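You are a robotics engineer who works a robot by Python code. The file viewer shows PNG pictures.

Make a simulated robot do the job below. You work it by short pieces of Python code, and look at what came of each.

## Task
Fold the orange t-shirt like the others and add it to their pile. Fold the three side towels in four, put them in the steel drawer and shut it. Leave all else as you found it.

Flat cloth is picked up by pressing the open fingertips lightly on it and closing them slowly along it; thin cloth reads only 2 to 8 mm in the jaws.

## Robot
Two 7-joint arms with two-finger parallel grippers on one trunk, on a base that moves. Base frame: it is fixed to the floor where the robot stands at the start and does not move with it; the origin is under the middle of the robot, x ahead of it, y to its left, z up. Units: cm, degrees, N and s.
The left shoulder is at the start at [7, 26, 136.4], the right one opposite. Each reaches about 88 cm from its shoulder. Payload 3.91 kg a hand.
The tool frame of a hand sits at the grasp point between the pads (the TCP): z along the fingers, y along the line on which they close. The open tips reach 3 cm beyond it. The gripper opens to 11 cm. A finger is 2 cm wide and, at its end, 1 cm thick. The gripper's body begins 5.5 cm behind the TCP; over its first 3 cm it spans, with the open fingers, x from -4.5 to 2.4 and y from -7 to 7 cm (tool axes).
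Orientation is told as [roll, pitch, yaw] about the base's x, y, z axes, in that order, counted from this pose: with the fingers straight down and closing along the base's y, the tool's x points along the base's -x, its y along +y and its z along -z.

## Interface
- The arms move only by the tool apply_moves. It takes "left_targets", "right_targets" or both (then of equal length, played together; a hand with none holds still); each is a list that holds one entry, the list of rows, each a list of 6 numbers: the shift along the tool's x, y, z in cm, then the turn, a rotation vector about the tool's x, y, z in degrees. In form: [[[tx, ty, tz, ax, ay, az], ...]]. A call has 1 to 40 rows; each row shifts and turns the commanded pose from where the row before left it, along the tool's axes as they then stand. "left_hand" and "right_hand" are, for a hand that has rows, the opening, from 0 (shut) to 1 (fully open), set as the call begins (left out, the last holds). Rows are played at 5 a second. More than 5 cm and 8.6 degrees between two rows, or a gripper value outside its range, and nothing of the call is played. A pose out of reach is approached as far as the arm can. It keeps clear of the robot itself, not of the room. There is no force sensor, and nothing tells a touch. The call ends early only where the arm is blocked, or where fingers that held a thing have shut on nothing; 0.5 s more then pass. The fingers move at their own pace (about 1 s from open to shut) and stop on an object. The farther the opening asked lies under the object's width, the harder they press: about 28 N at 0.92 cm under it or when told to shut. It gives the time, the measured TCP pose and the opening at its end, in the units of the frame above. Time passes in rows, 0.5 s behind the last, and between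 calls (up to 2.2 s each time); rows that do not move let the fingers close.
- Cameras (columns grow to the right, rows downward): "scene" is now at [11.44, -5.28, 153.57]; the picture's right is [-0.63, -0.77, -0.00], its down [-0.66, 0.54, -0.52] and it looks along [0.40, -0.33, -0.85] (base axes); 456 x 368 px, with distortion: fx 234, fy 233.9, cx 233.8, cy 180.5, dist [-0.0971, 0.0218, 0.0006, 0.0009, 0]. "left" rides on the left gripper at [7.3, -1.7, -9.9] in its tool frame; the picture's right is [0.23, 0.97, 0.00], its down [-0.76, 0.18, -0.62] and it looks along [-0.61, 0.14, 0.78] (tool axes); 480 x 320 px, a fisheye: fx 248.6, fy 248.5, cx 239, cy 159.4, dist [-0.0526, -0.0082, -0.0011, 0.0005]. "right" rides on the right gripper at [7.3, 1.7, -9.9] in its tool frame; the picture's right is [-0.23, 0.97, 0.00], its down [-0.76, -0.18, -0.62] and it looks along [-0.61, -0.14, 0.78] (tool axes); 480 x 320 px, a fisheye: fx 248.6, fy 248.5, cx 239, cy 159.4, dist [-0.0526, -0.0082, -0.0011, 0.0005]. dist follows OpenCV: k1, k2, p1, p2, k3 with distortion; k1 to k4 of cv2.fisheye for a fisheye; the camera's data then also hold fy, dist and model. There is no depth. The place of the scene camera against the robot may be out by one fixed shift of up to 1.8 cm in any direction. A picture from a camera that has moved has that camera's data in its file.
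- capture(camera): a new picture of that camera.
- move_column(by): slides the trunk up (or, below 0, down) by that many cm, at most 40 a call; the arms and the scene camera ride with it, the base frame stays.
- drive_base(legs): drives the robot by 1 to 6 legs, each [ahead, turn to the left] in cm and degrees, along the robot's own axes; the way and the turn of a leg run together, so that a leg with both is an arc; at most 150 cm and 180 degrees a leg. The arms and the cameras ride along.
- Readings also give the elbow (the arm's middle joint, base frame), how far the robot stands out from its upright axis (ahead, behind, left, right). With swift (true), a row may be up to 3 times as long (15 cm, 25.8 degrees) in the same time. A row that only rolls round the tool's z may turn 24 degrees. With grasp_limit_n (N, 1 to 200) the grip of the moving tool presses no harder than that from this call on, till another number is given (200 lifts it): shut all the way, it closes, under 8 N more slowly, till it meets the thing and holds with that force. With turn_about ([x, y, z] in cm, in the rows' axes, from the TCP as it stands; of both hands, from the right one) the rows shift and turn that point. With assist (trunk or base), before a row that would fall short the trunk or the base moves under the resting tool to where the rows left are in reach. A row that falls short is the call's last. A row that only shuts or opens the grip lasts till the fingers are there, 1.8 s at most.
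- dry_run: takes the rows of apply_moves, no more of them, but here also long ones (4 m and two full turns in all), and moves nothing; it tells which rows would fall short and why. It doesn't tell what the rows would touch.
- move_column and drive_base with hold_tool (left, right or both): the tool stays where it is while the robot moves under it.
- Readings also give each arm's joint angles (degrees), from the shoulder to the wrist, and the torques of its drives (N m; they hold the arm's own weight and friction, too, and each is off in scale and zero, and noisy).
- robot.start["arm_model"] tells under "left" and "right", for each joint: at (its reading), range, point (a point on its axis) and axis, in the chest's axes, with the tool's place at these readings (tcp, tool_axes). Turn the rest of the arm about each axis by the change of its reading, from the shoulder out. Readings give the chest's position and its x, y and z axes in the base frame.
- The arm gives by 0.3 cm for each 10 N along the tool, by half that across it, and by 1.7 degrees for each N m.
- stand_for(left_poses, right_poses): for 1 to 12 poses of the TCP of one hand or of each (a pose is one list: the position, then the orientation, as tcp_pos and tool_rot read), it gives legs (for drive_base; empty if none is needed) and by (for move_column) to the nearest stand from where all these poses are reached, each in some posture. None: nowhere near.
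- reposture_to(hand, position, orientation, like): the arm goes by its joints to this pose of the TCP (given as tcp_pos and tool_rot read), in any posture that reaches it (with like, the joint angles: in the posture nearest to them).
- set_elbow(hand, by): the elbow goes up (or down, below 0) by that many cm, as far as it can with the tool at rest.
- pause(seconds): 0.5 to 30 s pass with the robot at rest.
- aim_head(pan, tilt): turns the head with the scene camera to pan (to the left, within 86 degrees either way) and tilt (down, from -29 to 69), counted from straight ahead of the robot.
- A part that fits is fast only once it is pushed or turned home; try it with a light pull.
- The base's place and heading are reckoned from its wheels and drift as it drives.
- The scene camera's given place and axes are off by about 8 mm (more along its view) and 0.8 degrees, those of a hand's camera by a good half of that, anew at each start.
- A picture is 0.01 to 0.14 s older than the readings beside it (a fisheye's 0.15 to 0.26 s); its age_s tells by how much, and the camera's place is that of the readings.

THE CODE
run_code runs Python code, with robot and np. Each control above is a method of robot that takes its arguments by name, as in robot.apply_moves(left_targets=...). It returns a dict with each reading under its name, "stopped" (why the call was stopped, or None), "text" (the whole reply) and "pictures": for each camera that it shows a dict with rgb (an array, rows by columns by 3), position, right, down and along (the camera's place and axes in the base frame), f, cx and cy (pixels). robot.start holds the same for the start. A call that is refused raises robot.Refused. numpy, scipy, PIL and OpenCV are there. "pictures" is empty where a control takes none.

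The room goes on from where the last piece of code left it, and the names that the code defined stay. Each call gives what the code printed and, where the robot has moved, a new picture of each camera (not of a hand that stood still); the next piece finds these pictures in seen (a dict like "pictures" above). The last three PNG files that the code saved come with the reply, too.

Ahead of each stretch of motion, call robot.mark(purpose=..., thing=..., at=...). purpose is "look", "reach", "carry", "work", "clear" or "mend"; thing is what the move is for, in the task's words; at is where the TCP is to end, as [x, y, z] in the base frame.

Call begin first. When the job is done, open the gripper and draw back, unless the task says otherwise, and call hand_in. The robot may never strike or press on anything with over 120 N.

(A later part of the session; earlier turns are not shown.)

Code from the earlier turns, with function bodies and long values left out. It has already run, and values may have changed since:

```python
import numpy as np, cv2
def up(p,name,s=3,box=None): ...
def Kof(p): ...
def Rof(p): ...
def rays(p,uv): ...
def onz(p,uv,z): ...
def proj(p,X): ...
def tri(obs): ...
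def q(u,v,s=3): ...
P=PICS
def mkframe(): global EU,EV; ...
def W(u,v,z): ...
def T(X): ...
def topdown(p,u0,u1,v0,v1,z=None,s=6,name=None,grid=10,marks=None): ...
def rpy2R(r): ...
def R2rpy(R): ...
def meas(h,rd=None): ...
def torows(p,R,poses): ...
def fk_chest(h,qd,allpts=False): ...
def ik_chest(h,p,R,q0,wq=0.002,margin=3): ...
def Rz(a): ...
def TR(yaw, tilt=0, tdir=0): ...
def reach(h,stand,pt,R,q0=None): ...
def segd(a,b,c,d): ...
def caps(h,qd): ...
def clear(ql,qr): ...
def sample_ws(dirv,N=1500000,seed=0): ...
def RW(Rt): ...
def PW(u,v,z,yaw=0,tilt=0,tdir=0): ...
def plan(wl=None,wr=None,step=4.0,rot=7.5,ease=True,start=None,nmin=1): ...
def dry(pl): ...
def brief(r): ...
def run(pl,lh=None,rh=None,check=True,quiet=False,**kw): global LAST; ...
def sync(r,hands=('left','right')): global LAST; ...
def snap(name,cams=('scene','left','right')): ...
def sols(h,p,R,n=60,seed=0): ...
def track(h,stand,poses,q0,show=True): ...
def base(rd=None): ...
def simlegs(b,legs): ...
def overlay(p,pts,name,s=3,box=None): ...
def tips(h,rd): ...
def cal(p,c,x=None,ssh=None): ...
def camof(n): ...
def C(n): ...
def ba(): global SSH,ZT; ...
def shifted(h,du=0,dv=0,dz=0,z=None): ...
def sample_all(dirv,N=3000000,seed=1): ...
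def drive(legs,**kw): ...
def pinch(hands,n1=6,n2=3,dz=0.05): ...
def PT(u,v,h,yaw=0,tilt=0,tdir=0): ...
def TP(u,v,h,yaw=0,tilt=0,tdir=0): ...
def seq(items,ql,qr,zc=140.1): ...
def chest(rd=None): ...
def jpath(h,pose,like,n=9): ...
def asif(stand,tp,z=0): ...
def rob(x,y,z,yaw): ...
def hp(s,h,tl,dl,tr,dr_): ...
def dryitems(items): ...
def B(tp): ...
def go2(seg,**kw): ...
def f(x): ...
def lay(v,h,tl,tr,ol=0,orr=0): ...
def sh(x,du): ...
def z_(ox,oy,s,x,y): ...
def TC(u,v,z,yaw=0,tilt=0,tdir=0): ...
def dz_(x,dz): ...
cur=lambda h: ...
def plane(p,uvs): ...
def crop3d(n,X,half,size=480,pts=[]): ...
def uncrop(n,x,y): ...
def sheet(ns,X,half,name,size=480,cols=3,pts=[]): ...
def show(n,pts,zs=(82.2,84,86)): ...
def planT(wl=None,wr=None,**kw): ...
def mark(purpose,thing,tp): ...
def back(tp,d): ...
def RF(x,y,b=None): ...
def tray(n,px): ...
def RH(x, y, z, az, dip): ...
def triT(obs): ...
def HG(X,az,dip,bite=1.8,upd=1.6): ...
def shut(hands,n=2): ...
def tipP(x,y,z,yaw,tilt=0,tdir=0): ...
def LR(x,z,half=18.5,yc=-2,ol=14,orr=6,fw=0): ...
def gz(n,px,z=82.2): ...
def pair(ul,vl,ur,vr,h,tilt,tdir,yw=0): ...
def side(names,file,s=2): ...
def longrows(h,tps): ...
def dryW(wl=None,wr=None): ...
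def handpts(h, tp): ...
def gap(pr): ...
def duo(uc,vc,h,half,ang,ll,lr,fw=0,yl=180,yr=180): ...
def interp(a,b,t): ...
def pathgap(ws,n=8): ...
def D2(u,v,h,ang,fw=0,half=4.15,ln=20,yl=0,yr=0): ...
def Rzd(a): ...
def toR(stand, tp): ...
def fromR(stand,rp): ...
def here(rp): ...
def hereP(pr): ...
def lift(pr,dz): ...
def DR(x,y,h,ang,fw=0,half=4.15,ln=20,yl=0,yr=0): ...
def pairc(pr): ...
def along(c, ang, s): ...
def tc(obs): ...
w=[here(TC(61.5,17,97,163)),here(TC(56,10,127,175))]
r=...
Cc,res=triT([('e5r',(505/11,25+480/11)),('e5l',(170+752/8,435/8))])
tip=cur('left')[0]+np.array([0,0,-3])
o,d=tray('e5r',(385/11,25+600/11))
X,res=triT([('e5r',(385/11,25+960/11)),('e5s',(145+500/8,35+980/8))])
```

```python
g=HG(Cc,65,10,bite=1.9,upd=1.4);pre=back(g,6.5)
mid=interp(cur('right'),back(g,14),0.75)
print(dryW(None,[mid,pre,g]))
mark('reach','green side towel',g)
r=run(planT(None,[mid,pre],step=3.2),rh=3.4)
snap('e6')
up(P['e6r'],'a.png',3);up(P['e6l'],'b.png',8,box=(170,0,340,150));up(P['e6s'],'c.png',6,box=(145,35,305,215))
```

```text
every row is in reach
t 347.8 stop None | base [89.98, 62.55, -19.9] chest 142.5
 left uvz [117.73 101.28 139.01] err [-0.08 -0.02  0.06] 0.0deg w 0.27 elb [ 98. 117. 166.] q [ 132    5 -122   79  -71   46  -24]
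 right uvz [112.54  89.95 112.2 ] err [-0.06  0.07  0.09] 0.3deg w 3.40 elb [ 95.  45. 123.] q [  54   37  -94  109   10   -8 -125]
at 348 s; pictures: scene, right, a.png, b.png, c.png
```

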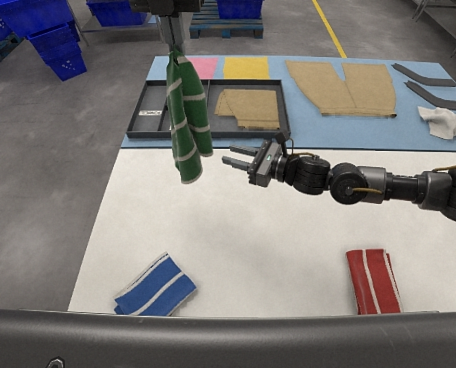

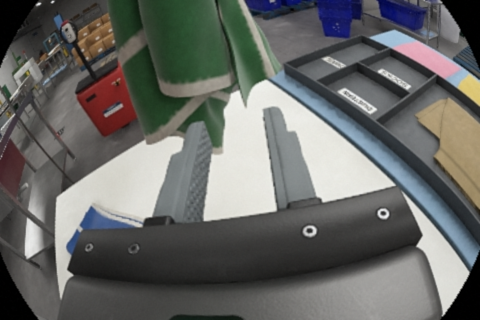

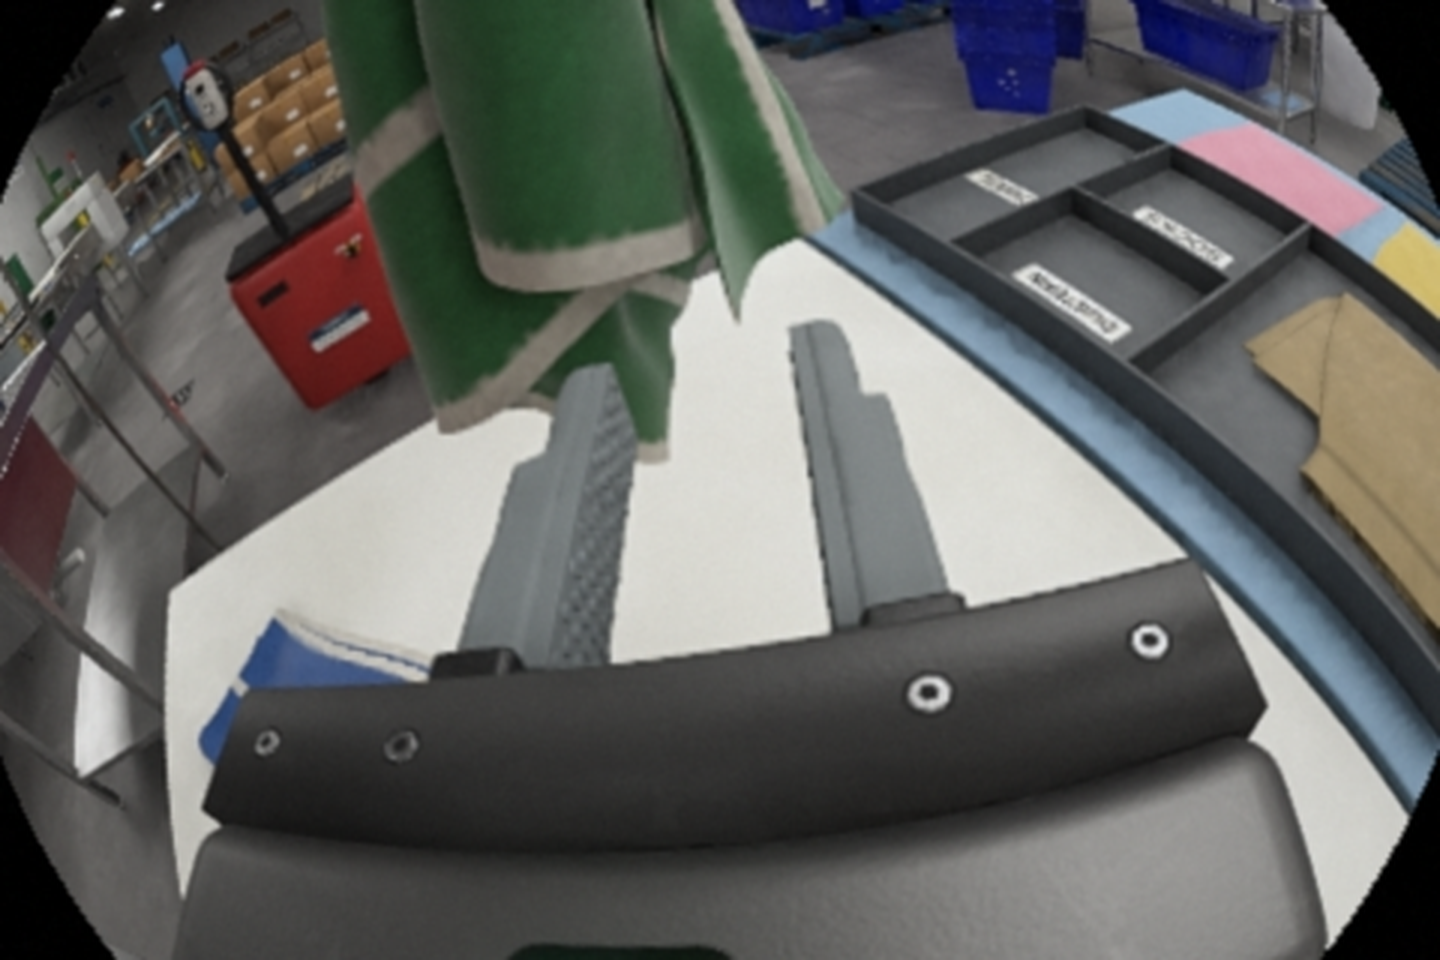

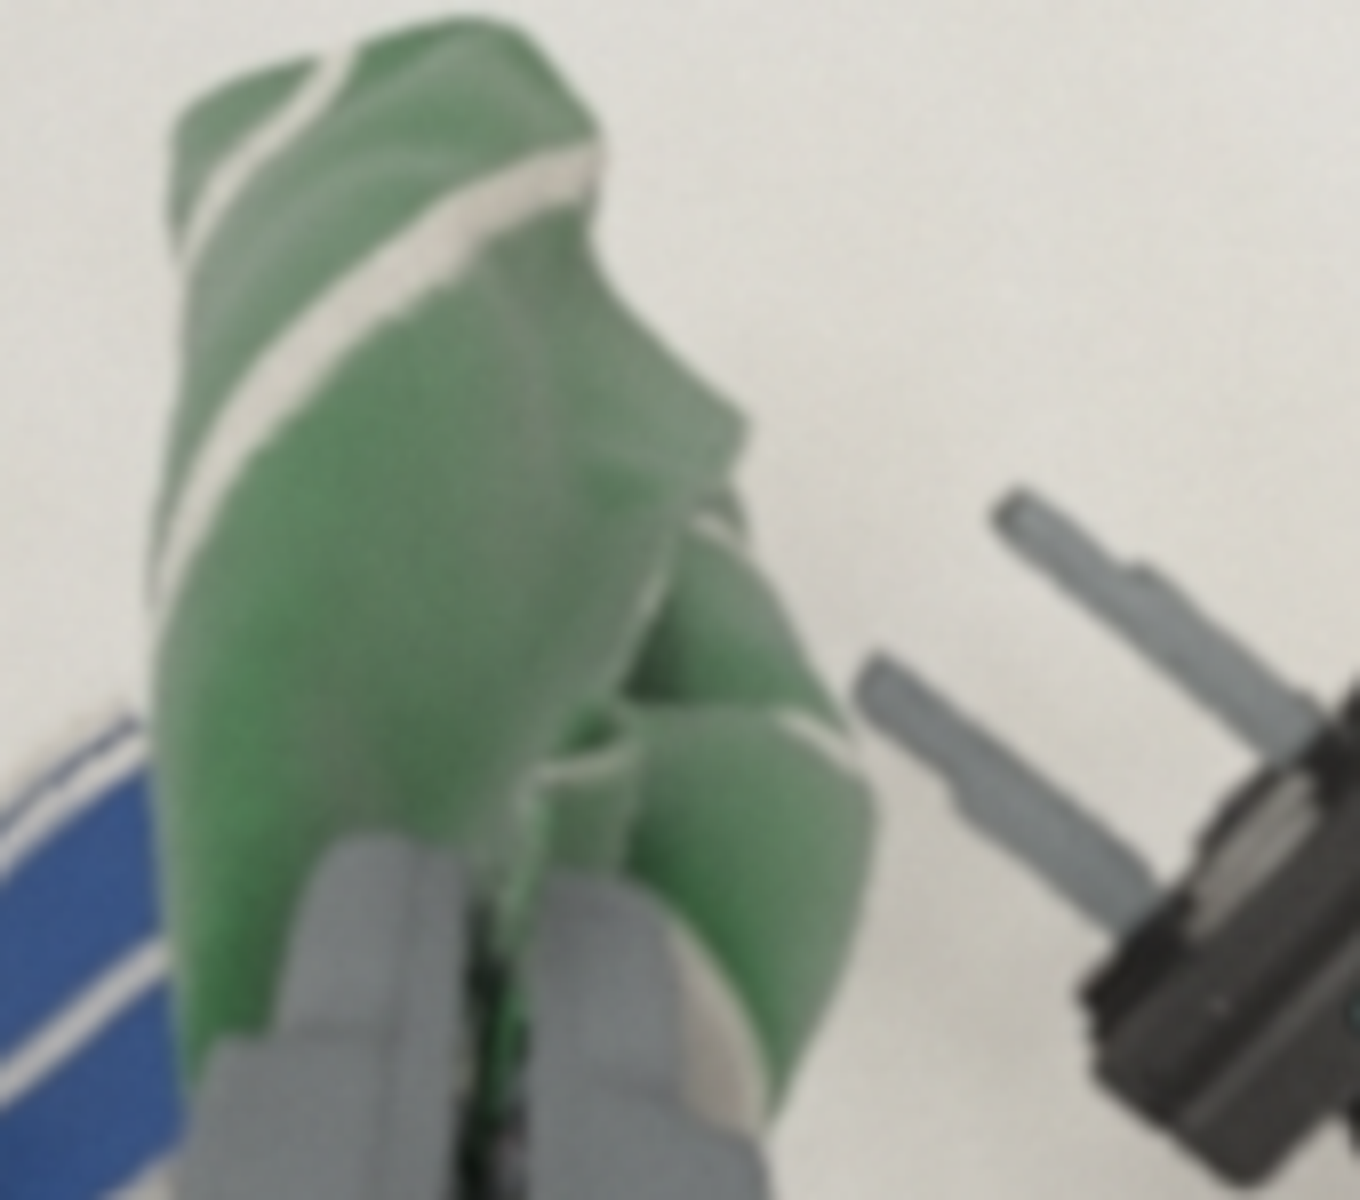

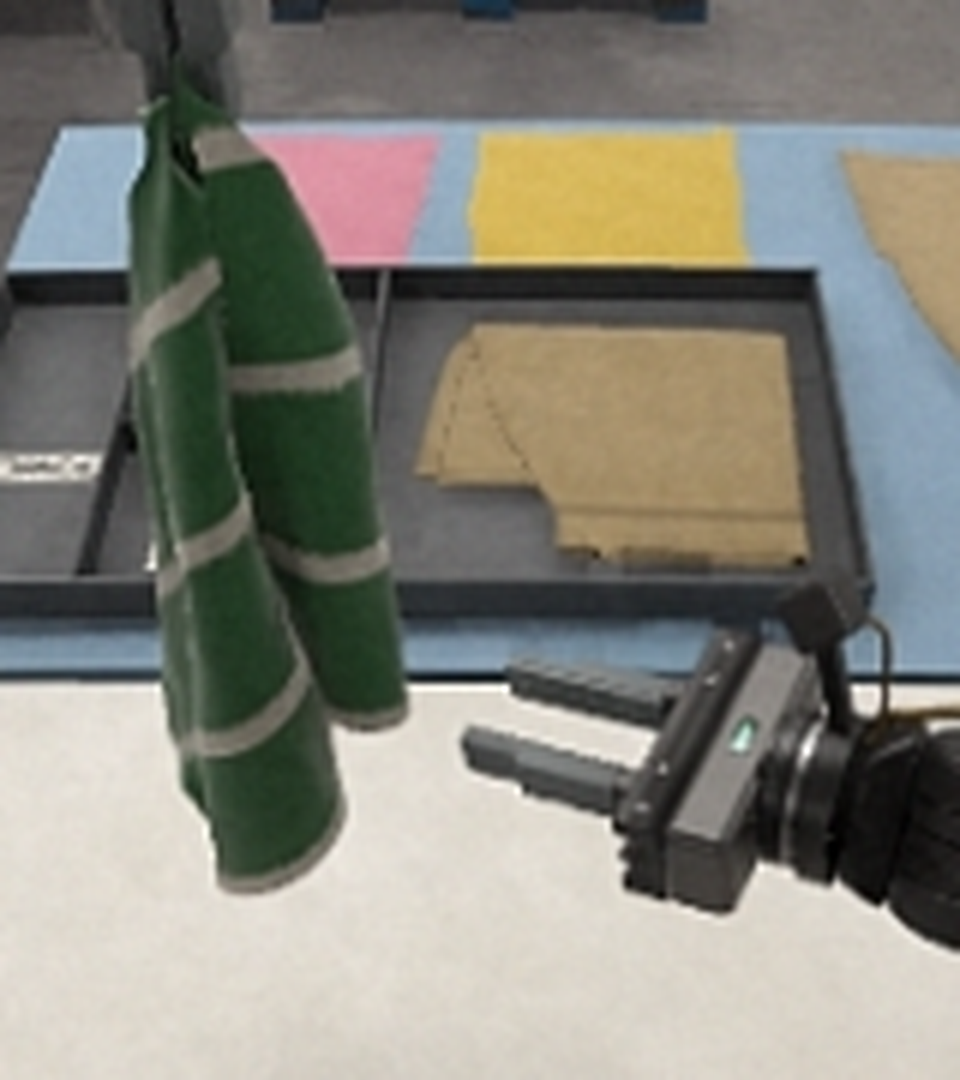

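```python
C2,res=triT([('e6r',(737/3,322/3)),('e6l',(170+748/8,418/8))]);print(C2.round(2),res)
X,res=triT([('e6r',(693/3,235/3)),('e6l',(170+745/8,540/8))]);print('lobe',X.round(2),res)
g=HG(C2,65,10,bite=1.9,upd=1.4)
g=(g[0]+np.array([0.25,-0.1,0]),g[1])
mark('reach','green side towel',g)
r=run(planT(None,[g],step=2.0),rh=2.8)
snap('e7',['right','left'])
up(P['e7r'],'a.png',3);up(P['e7l'],'b.png',8,box=(170,0,340,150))
```

```text
[116.03  96.62 109.71] [0.01 0.01]
lobe [114.92  96.46 113.  ] [0.54 0.54]
t 349.0 stop None | base [89.98, 62.55, -19.9] chest 142.5
 left uvz [117.76 101.32 139.01] err [-0.05  0.02  0.06] 0.0deg w 0.27 elb [ 98. 117. 166.] q [ 132    5 -122   79  -71   46  -24]
 right uvz [115.8   95.85 111.41] err [-0.12  0.09  0.13] 0.2deg w 2.82 elb [ 98.  50. 122.] q [  55   27  -93   98    8   -8 -122]
at 349 s; pictures: scene, right, a.png, b.png
```

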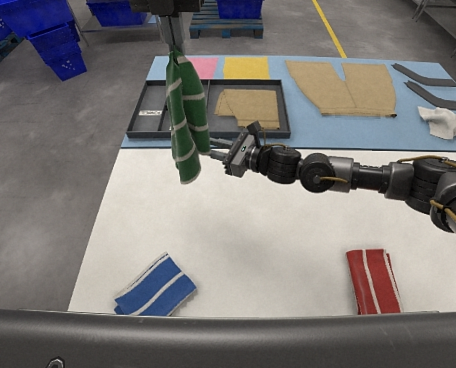

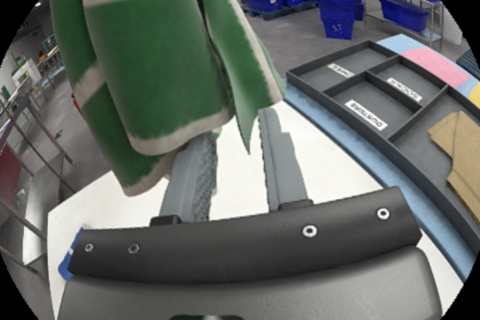

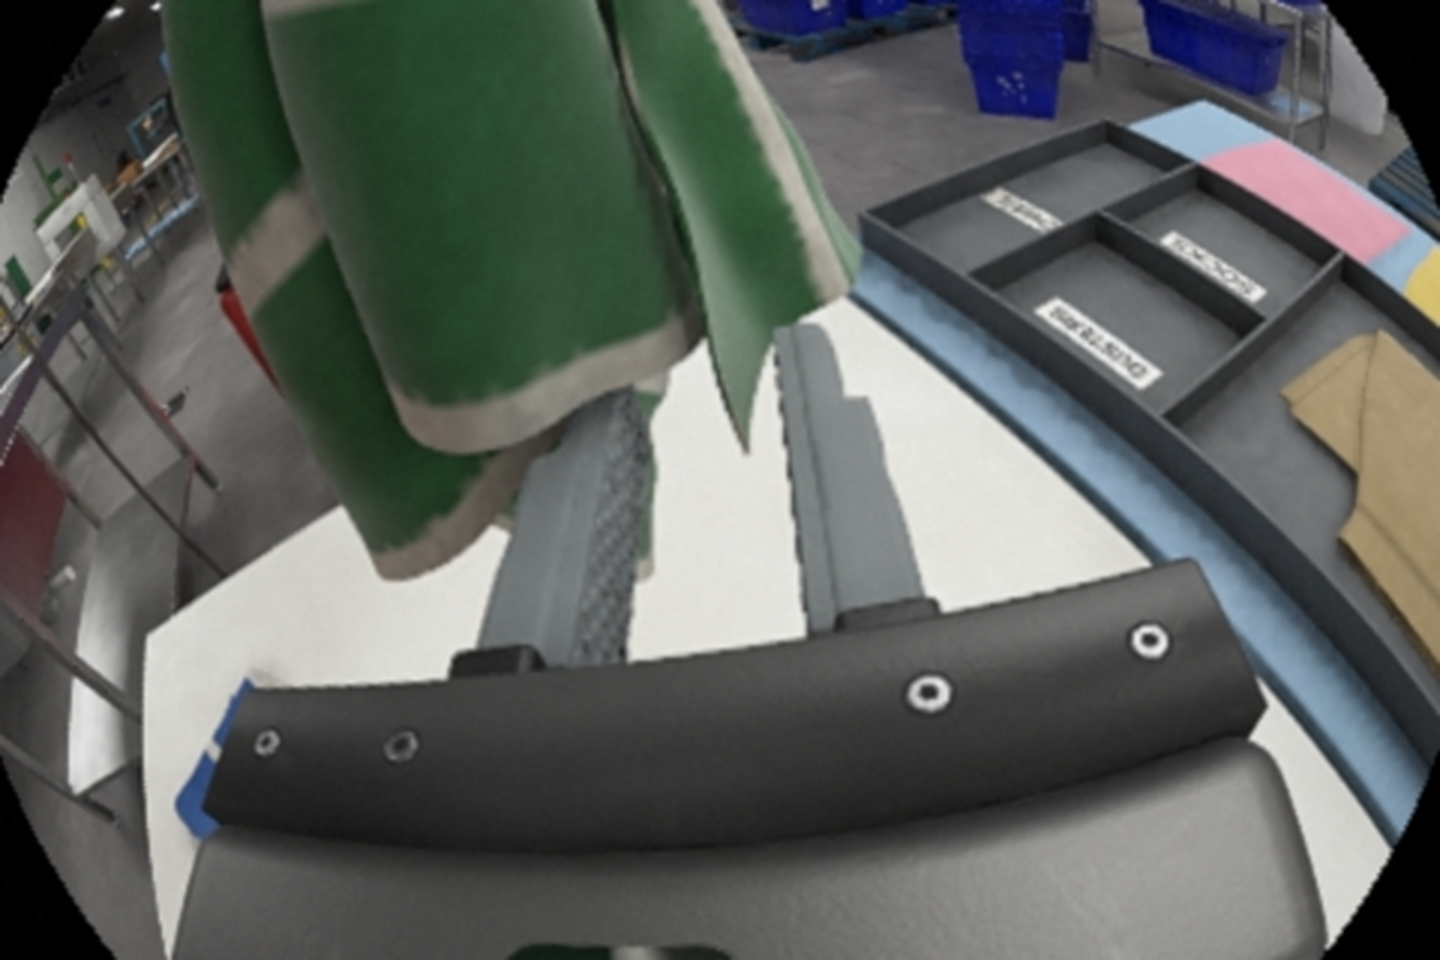

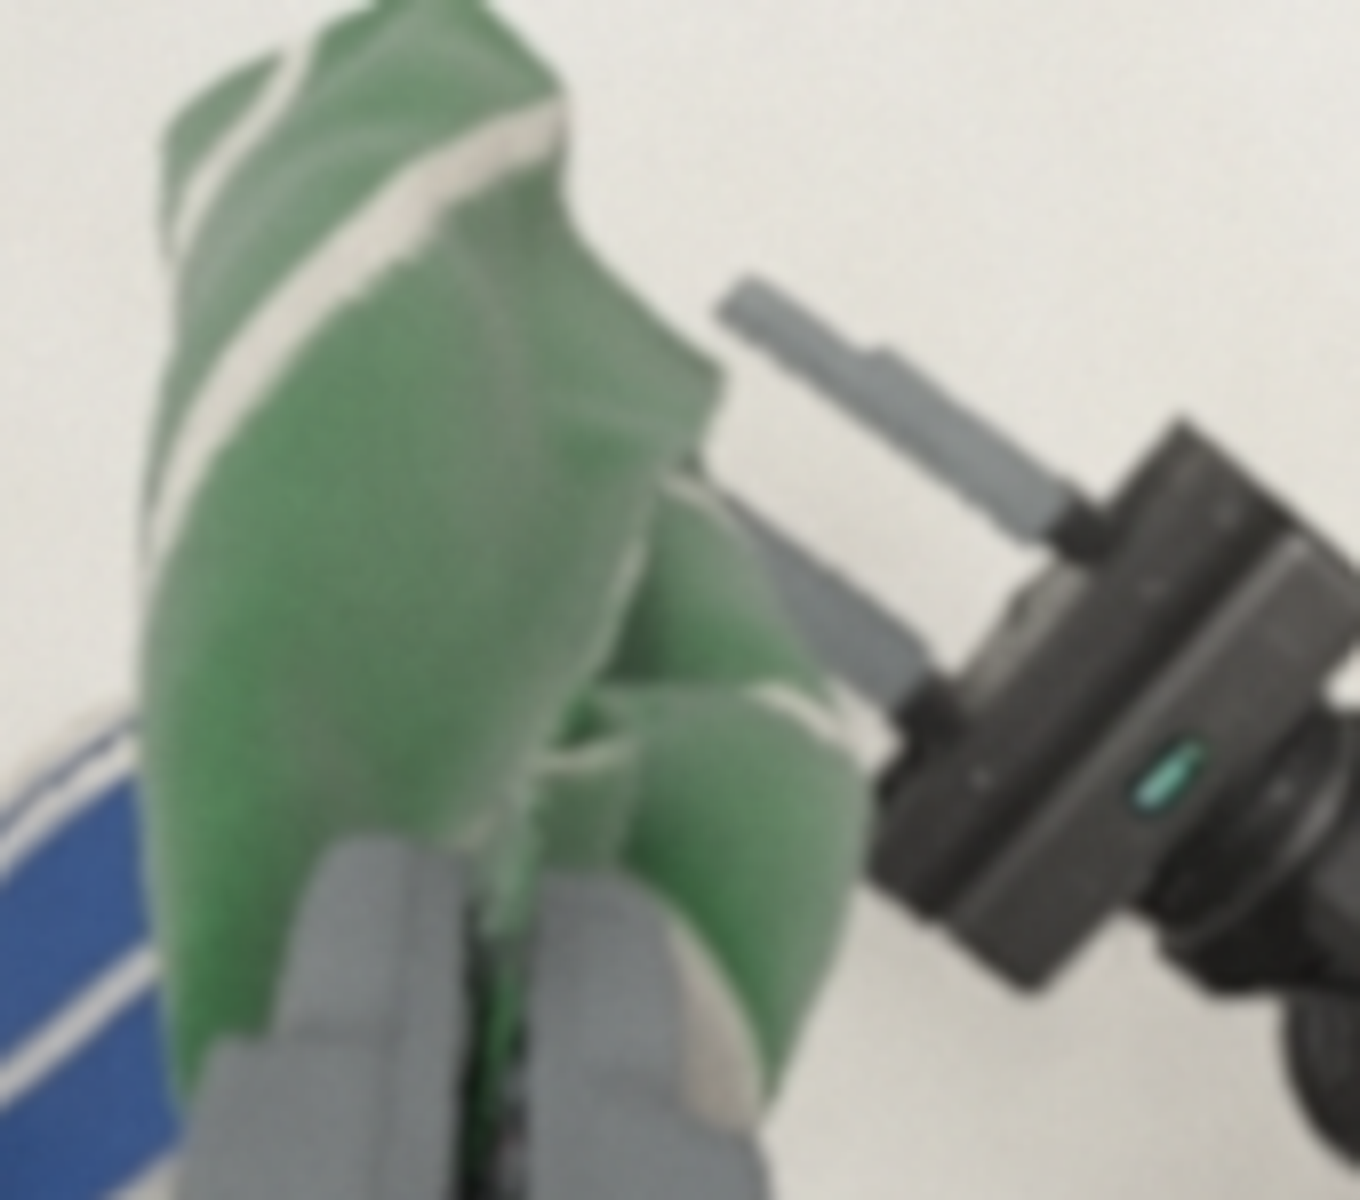

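```python
g2=(g[0]+g[1][:,2]*0.8+np.array([0,0,-0.25]),g[1])
r=run(planT(None,[g2,g2],step=0.8),rh=0.0)
if r['right_width']>0.35 if 'right_width' in r else False:
    r=run(planT(None,[cur('right')]),rh=0.0)
snap('e8')
up(P['e8r'],'a.png',3);up(P['e8l'],'b.png',8,box=(170,0,340,150))
```

```text
t 351.2 stop None | base [89.98, 62.55, -19.9] chest 142.5
 left uvz [117.75 101.31 139.01] err [-0.06  0.01  0.06] 0.0deg w 0.27 elb [ 98. 117. 166.] q [ 132    5 -122   79  -71   46  -24]
 right uvz [116.17  96.53 111.03] err [-0.09  0.06  0.14] 0.2deg w 0.24 elb [ 98.  51. 122.] q [  55   26  -92   97    8   -8 -122]
at 351 s; pictures: scene, right, a.png, b.png
```

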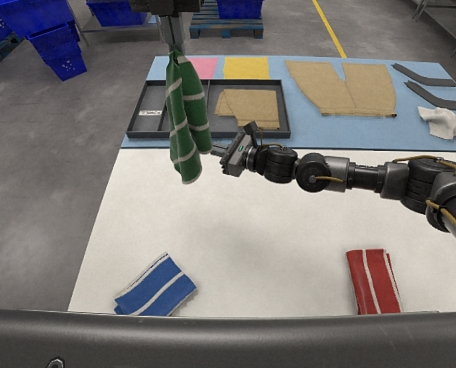

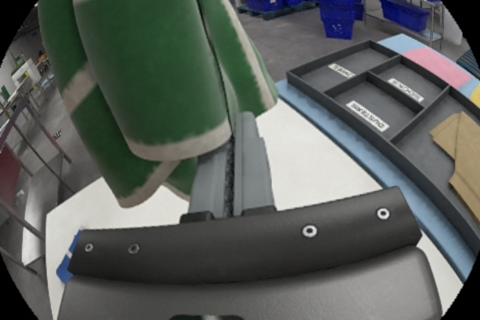

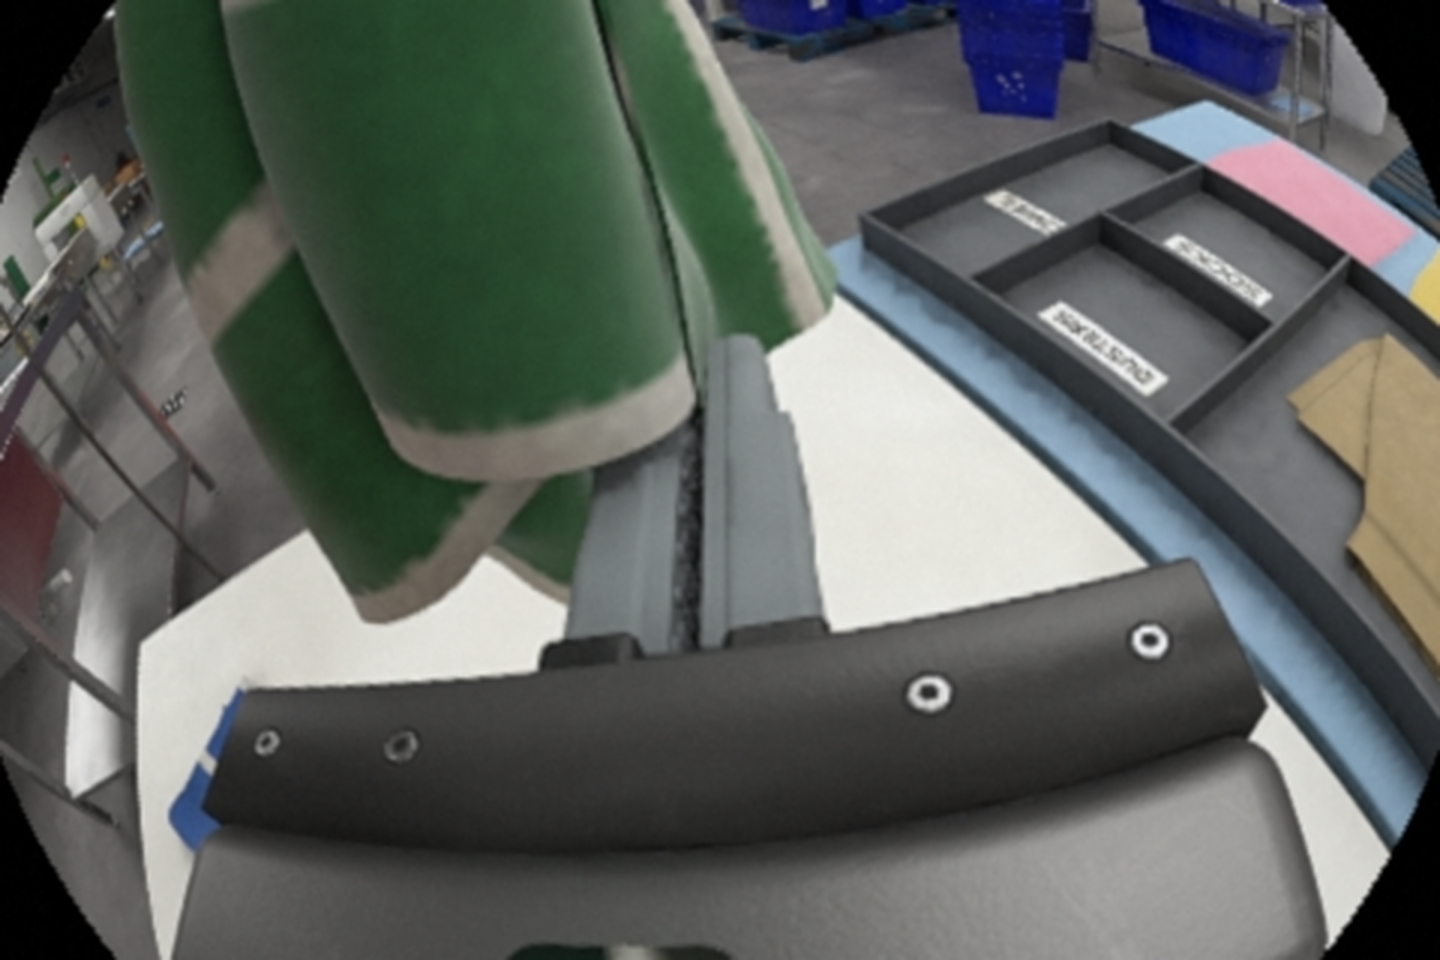

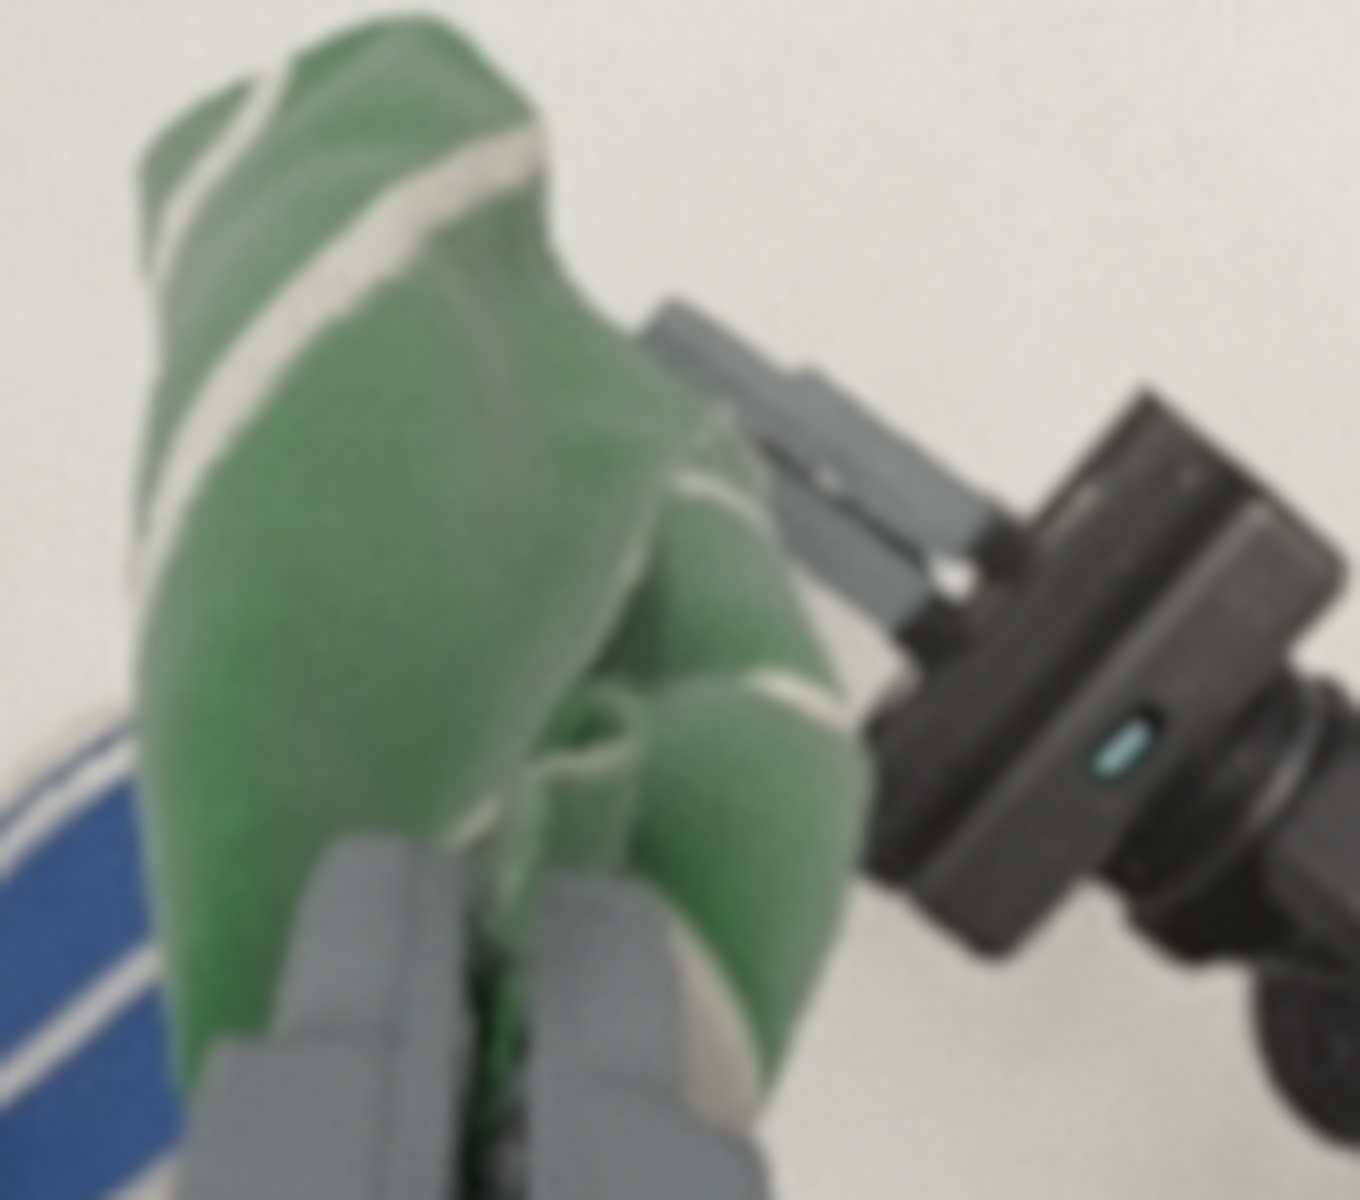

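```python
L1=here(TC(56,12,126,175));R1=here(TC(56,-9,140,270,8,90))
m=(interp(cur('left'),L1,0.4),interp(cur('right'),R1,0.5));m=(m[0],(m[1][0]+np.array([0,-5,-1]),m[1][1]))
ws=[(cur('left'),cur('right')),m,(L1,R1)]
def tipd(pr): return np.linalg.norm(pr[0][0]+3*pr[0][1][:,2]-pr[1][0]-3*pr[1][1][:,2])
print(pathgap(ws),[round(tipd((interp(a[0],b[0],t),interp(a[1],b[1],t))),1) for a,b in zip(ws[:-1],ws[1:]) for t in (0,.33,.66,1)])
pl=planT([m[0],L1],[m[1],R1],step=2.5,rot=6);print(dry(pl))
mark('carry','green side towel',R1)
r=run(pl)
snap('e9')
up(P['e9s'],'a.png',3);side(['e9l','e9r'],'b.png')
```

```text
4.7 [np.float64(25.7), np.float64(21.0), np.float64(18.1), np.float64(17.8), np.float64(17.8), np.float64(17.3), np.float64(19.9), np.float64(24.9)]
every row is in reach
t 355.7 stop None | base [89.98, 62.55, -19.9] chest 142.5
 left uvz [117.67 103.35 126.09] err [-0.04  0.05  0.09] 0.2deg w 0.27 elb [102. 121. 159.] q [ 119   11 -121   90  -64   28  -17]
 right uvz [117.88  82.32 140.12] err [-0.16  0.02  0.12] 0.3deg w 0.24 elb [ 99.  61. 166.] q [ 130   10 -115   81  -70   44 -107]
at 356 s; pictures: scene, right, left, a.png, b.png
```

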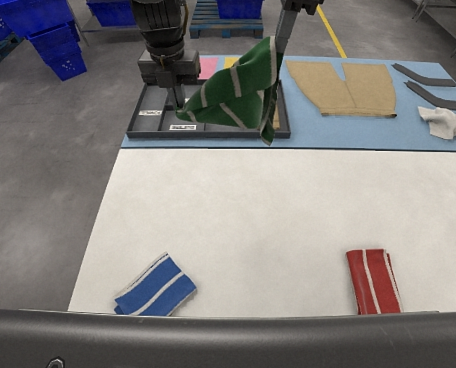

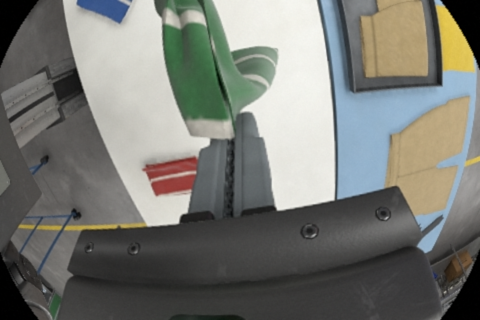

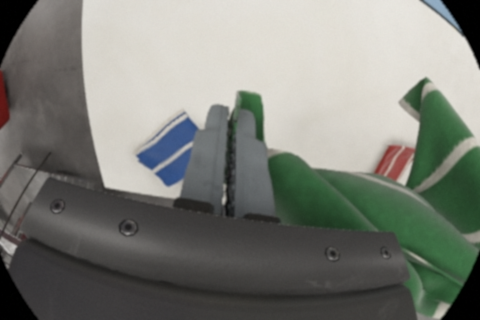

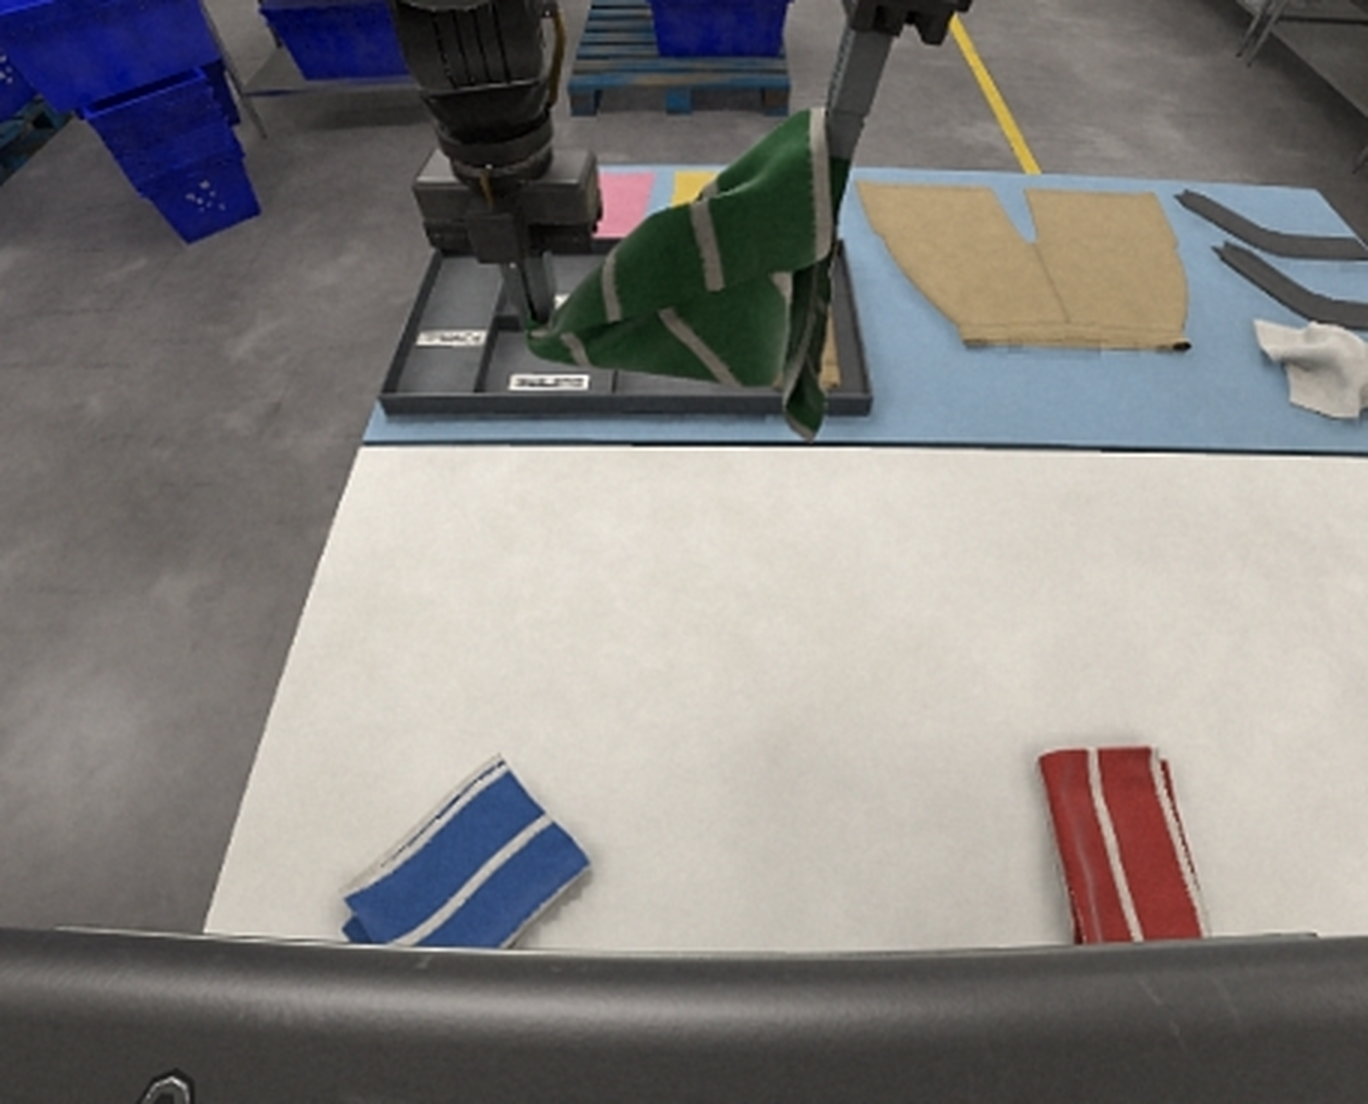

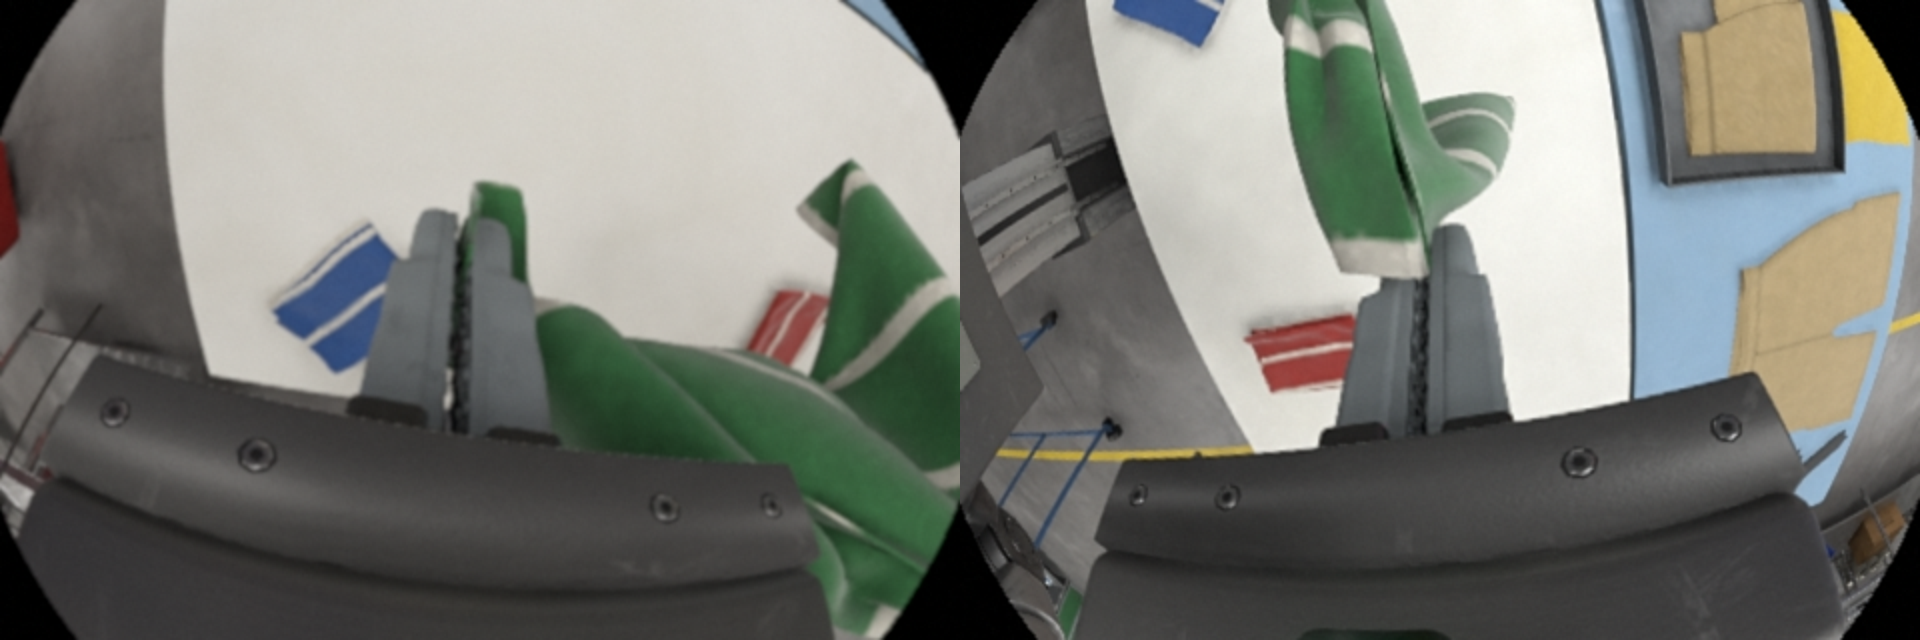

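```python
L2=here(TC(56,14,123.8,175))
print(tipd((L2,cur('right'))))
mark('mend','green side towel',L2)
r=run(planT([L2],None,step=0.7))
snap('f1')
up(P['f1s'],'a.png',3);side(['f1l','f1r'],'b.png')
```

```text
27.809265192530347
t 357.0 stop None | base [89.98, 62.55, -19.9] chest 142.5
 left uvz [117.69 105.17 124.02] err [ 0.02 -0.14  0.22] 0.4deg w 0.31 elb [102. 123. 158.] q [ 117   13 -122   92  -63   25  -17]
 right uvz [117.88  82.44 139.94] err [-0.16  0.14 -0.06] 0.1deg w 0.24 elb [ 99.  62. 166.] q [ 129    9 -115   80  -70   44 -108]
at 357 s; pictures: scene, left, a.png, b.png
```

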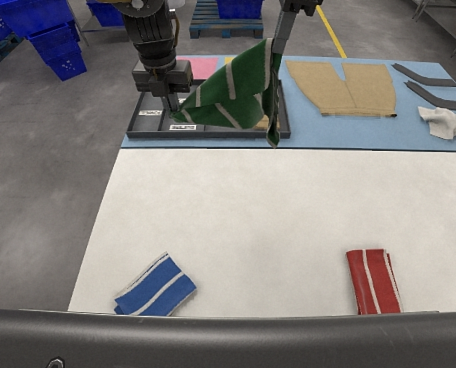

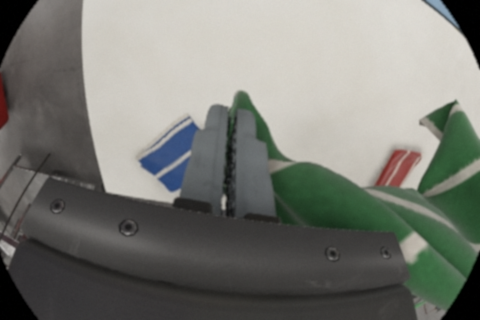

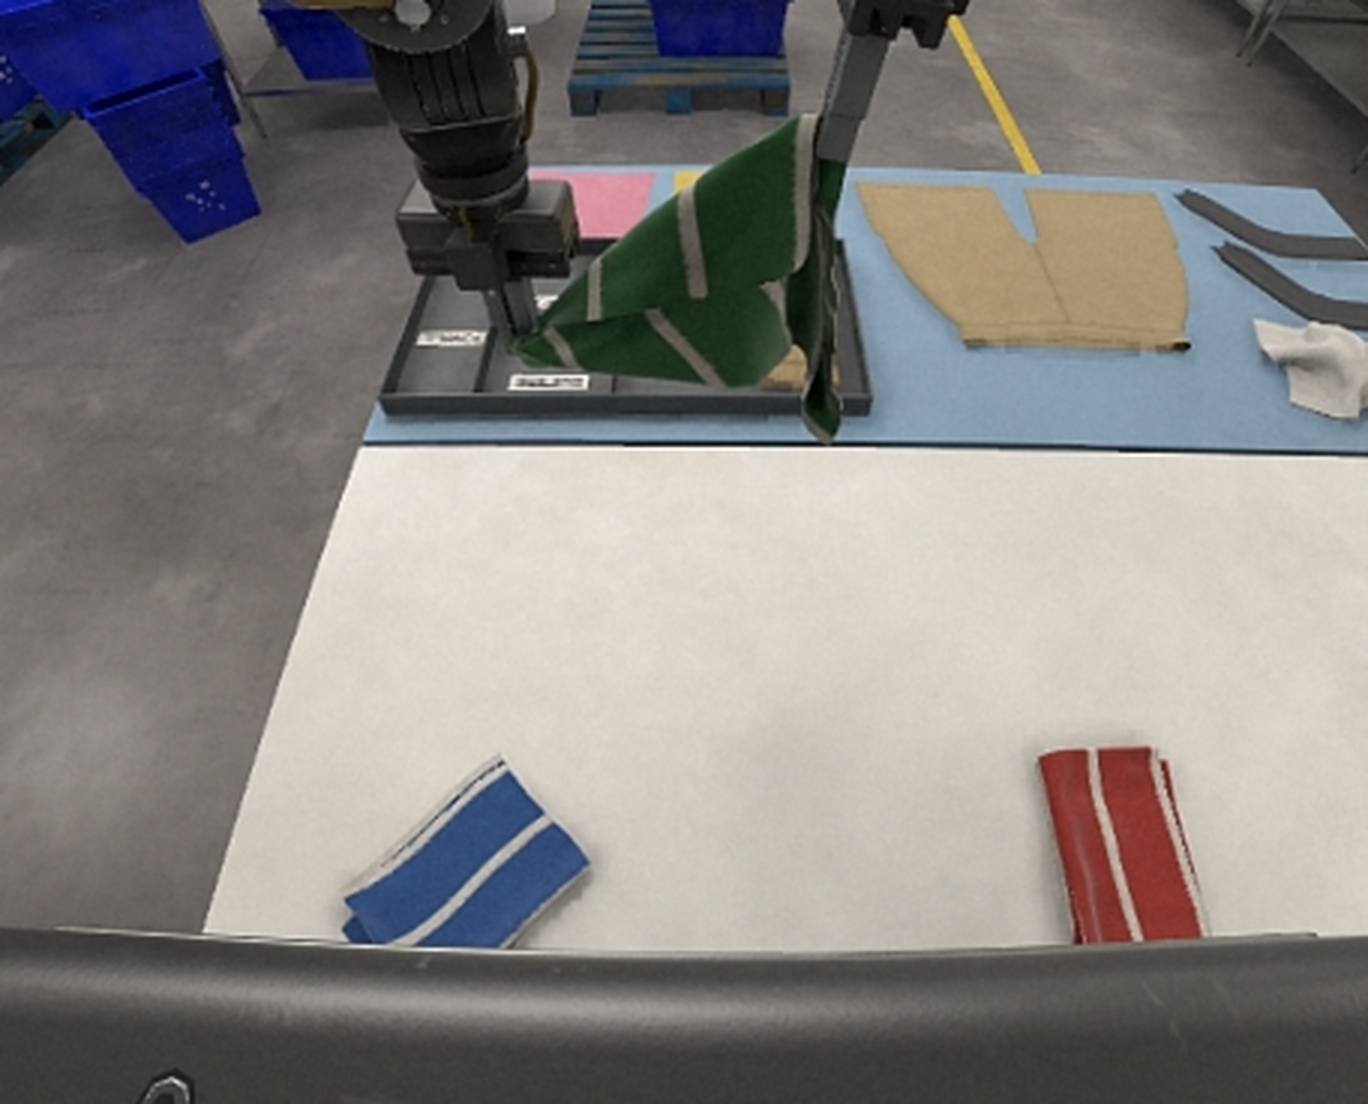

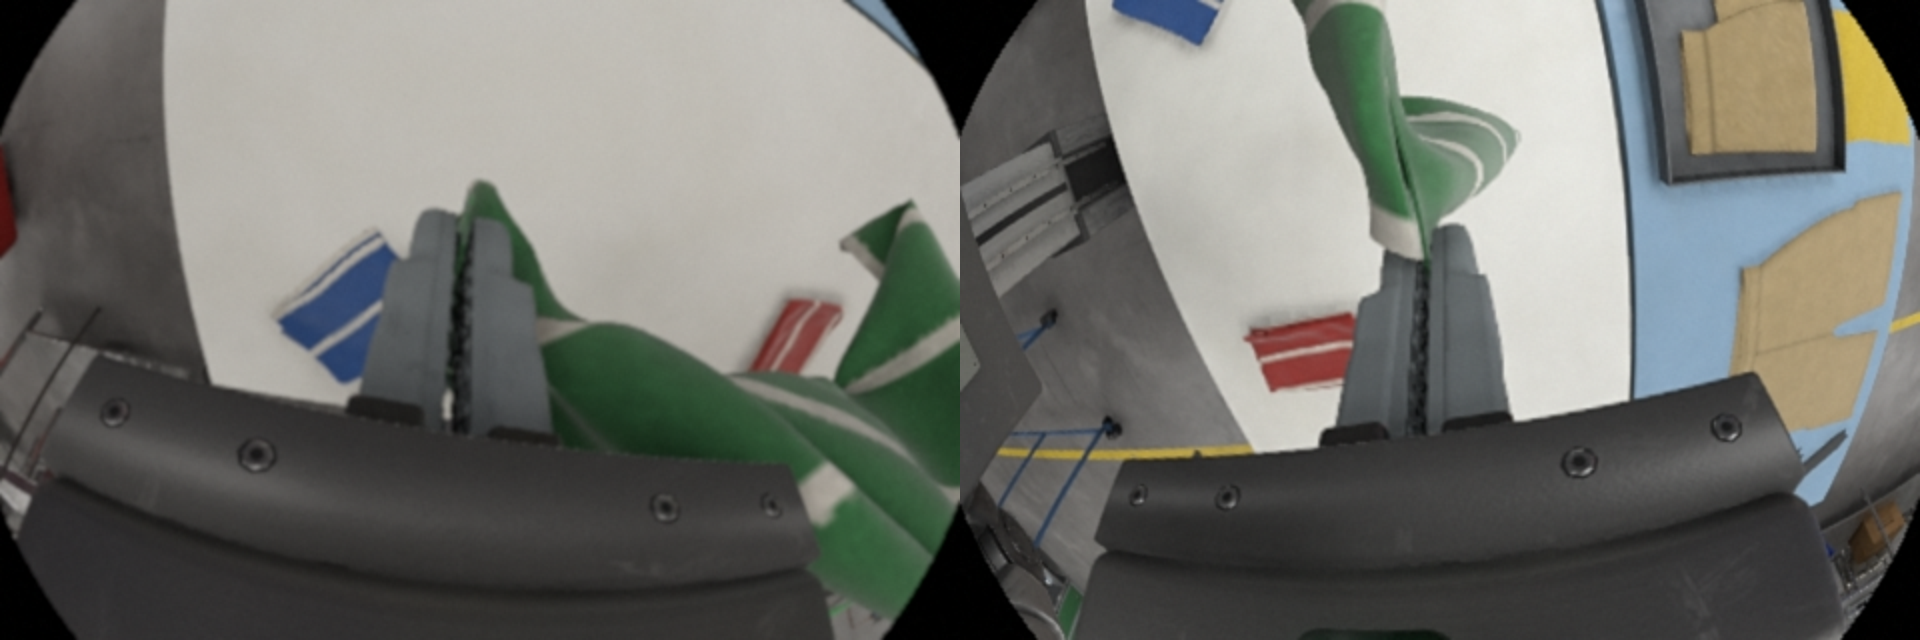

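```python
L3=here(TP(56,1,33.5,135,45,280));L4=here(TP(55,13,27,115,65,285))
ws=[(cur('left'),cur('right')),(L3,cur('right')),(L4,cur('right'))]
print(pathgap(ws),[round(float(tipd((interp(ws[0][0],L3,t),cur('right')))),1) for t in (0,.33,.66,1)],dryW([L3,L4]))
mark('mend','green side towel',L3)
r=run(planT([L3],None,step=2.2,rot=7))
r=run(planT([cur('left'),L4],None,step=2.5),lh=4.5)
r=robot.pause(seconds=1.5);sync(r)
snap('f2')
up(P['f2s'],'a.png',3);up(P['f2l'],'b.png',3);up(P['f2r'],'c.png',3)
```

```text
6.7 [27.8, 25.8, 24.3, 23.6] every row is in reach
t 361.7 stop None | base [89.98, 62.55, -19.9] chest 142.5
 left uvz [117.47  94.48 117.84] err [-0.01  0.09  0.22] 0.3deg w 0.27 elb [103. 132. 146.] q [  97   28 -116  101  -22    6  -58]
 right uvz [117.92  82.33 140.02] err [-0.12  0.02  0.02] 0.2deg w 0.24 elb [ 99.  61. 166.] q [ 130    9 -115   80  -70   44 -108]
t 363.6 stop None | base [89.98, 62.55, -19.9] chest 142.6
 left uvz [115.96 107.01 110.34] err [0.01 0.11 0.07] 0.4deg w 4.52 elb [ 95. 143. 137.] q [  81   47 -122   99    6   17 -102]
 right uvz [117.92  82.31 140.12] err [-0.12  0.    0.12] 0.2deg w 0.24 elb [ 99.  61. 166.] q [ 130   10 -115   80  -70   44 -108]
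t 365.1 stop None | base [89.98, 62.55, -19.9] chest 142.6
 left uvz [115.97 106.96 110.34] err [0. 0. 0.] 0.0deg w 4.52 elb [ 95. 143. 137.] q [  82   47 -122   99    6   17 -102]
 right uvz [117.91  82.29 140.13] err [0. 0. 0.] 0.0deg w 0.24 elb [ 99.  61. 166.] q [ 130   10 -115   80  -70   44 -108]
at 365 s; pictures: scene, left, a.png, b.png, c.png
```

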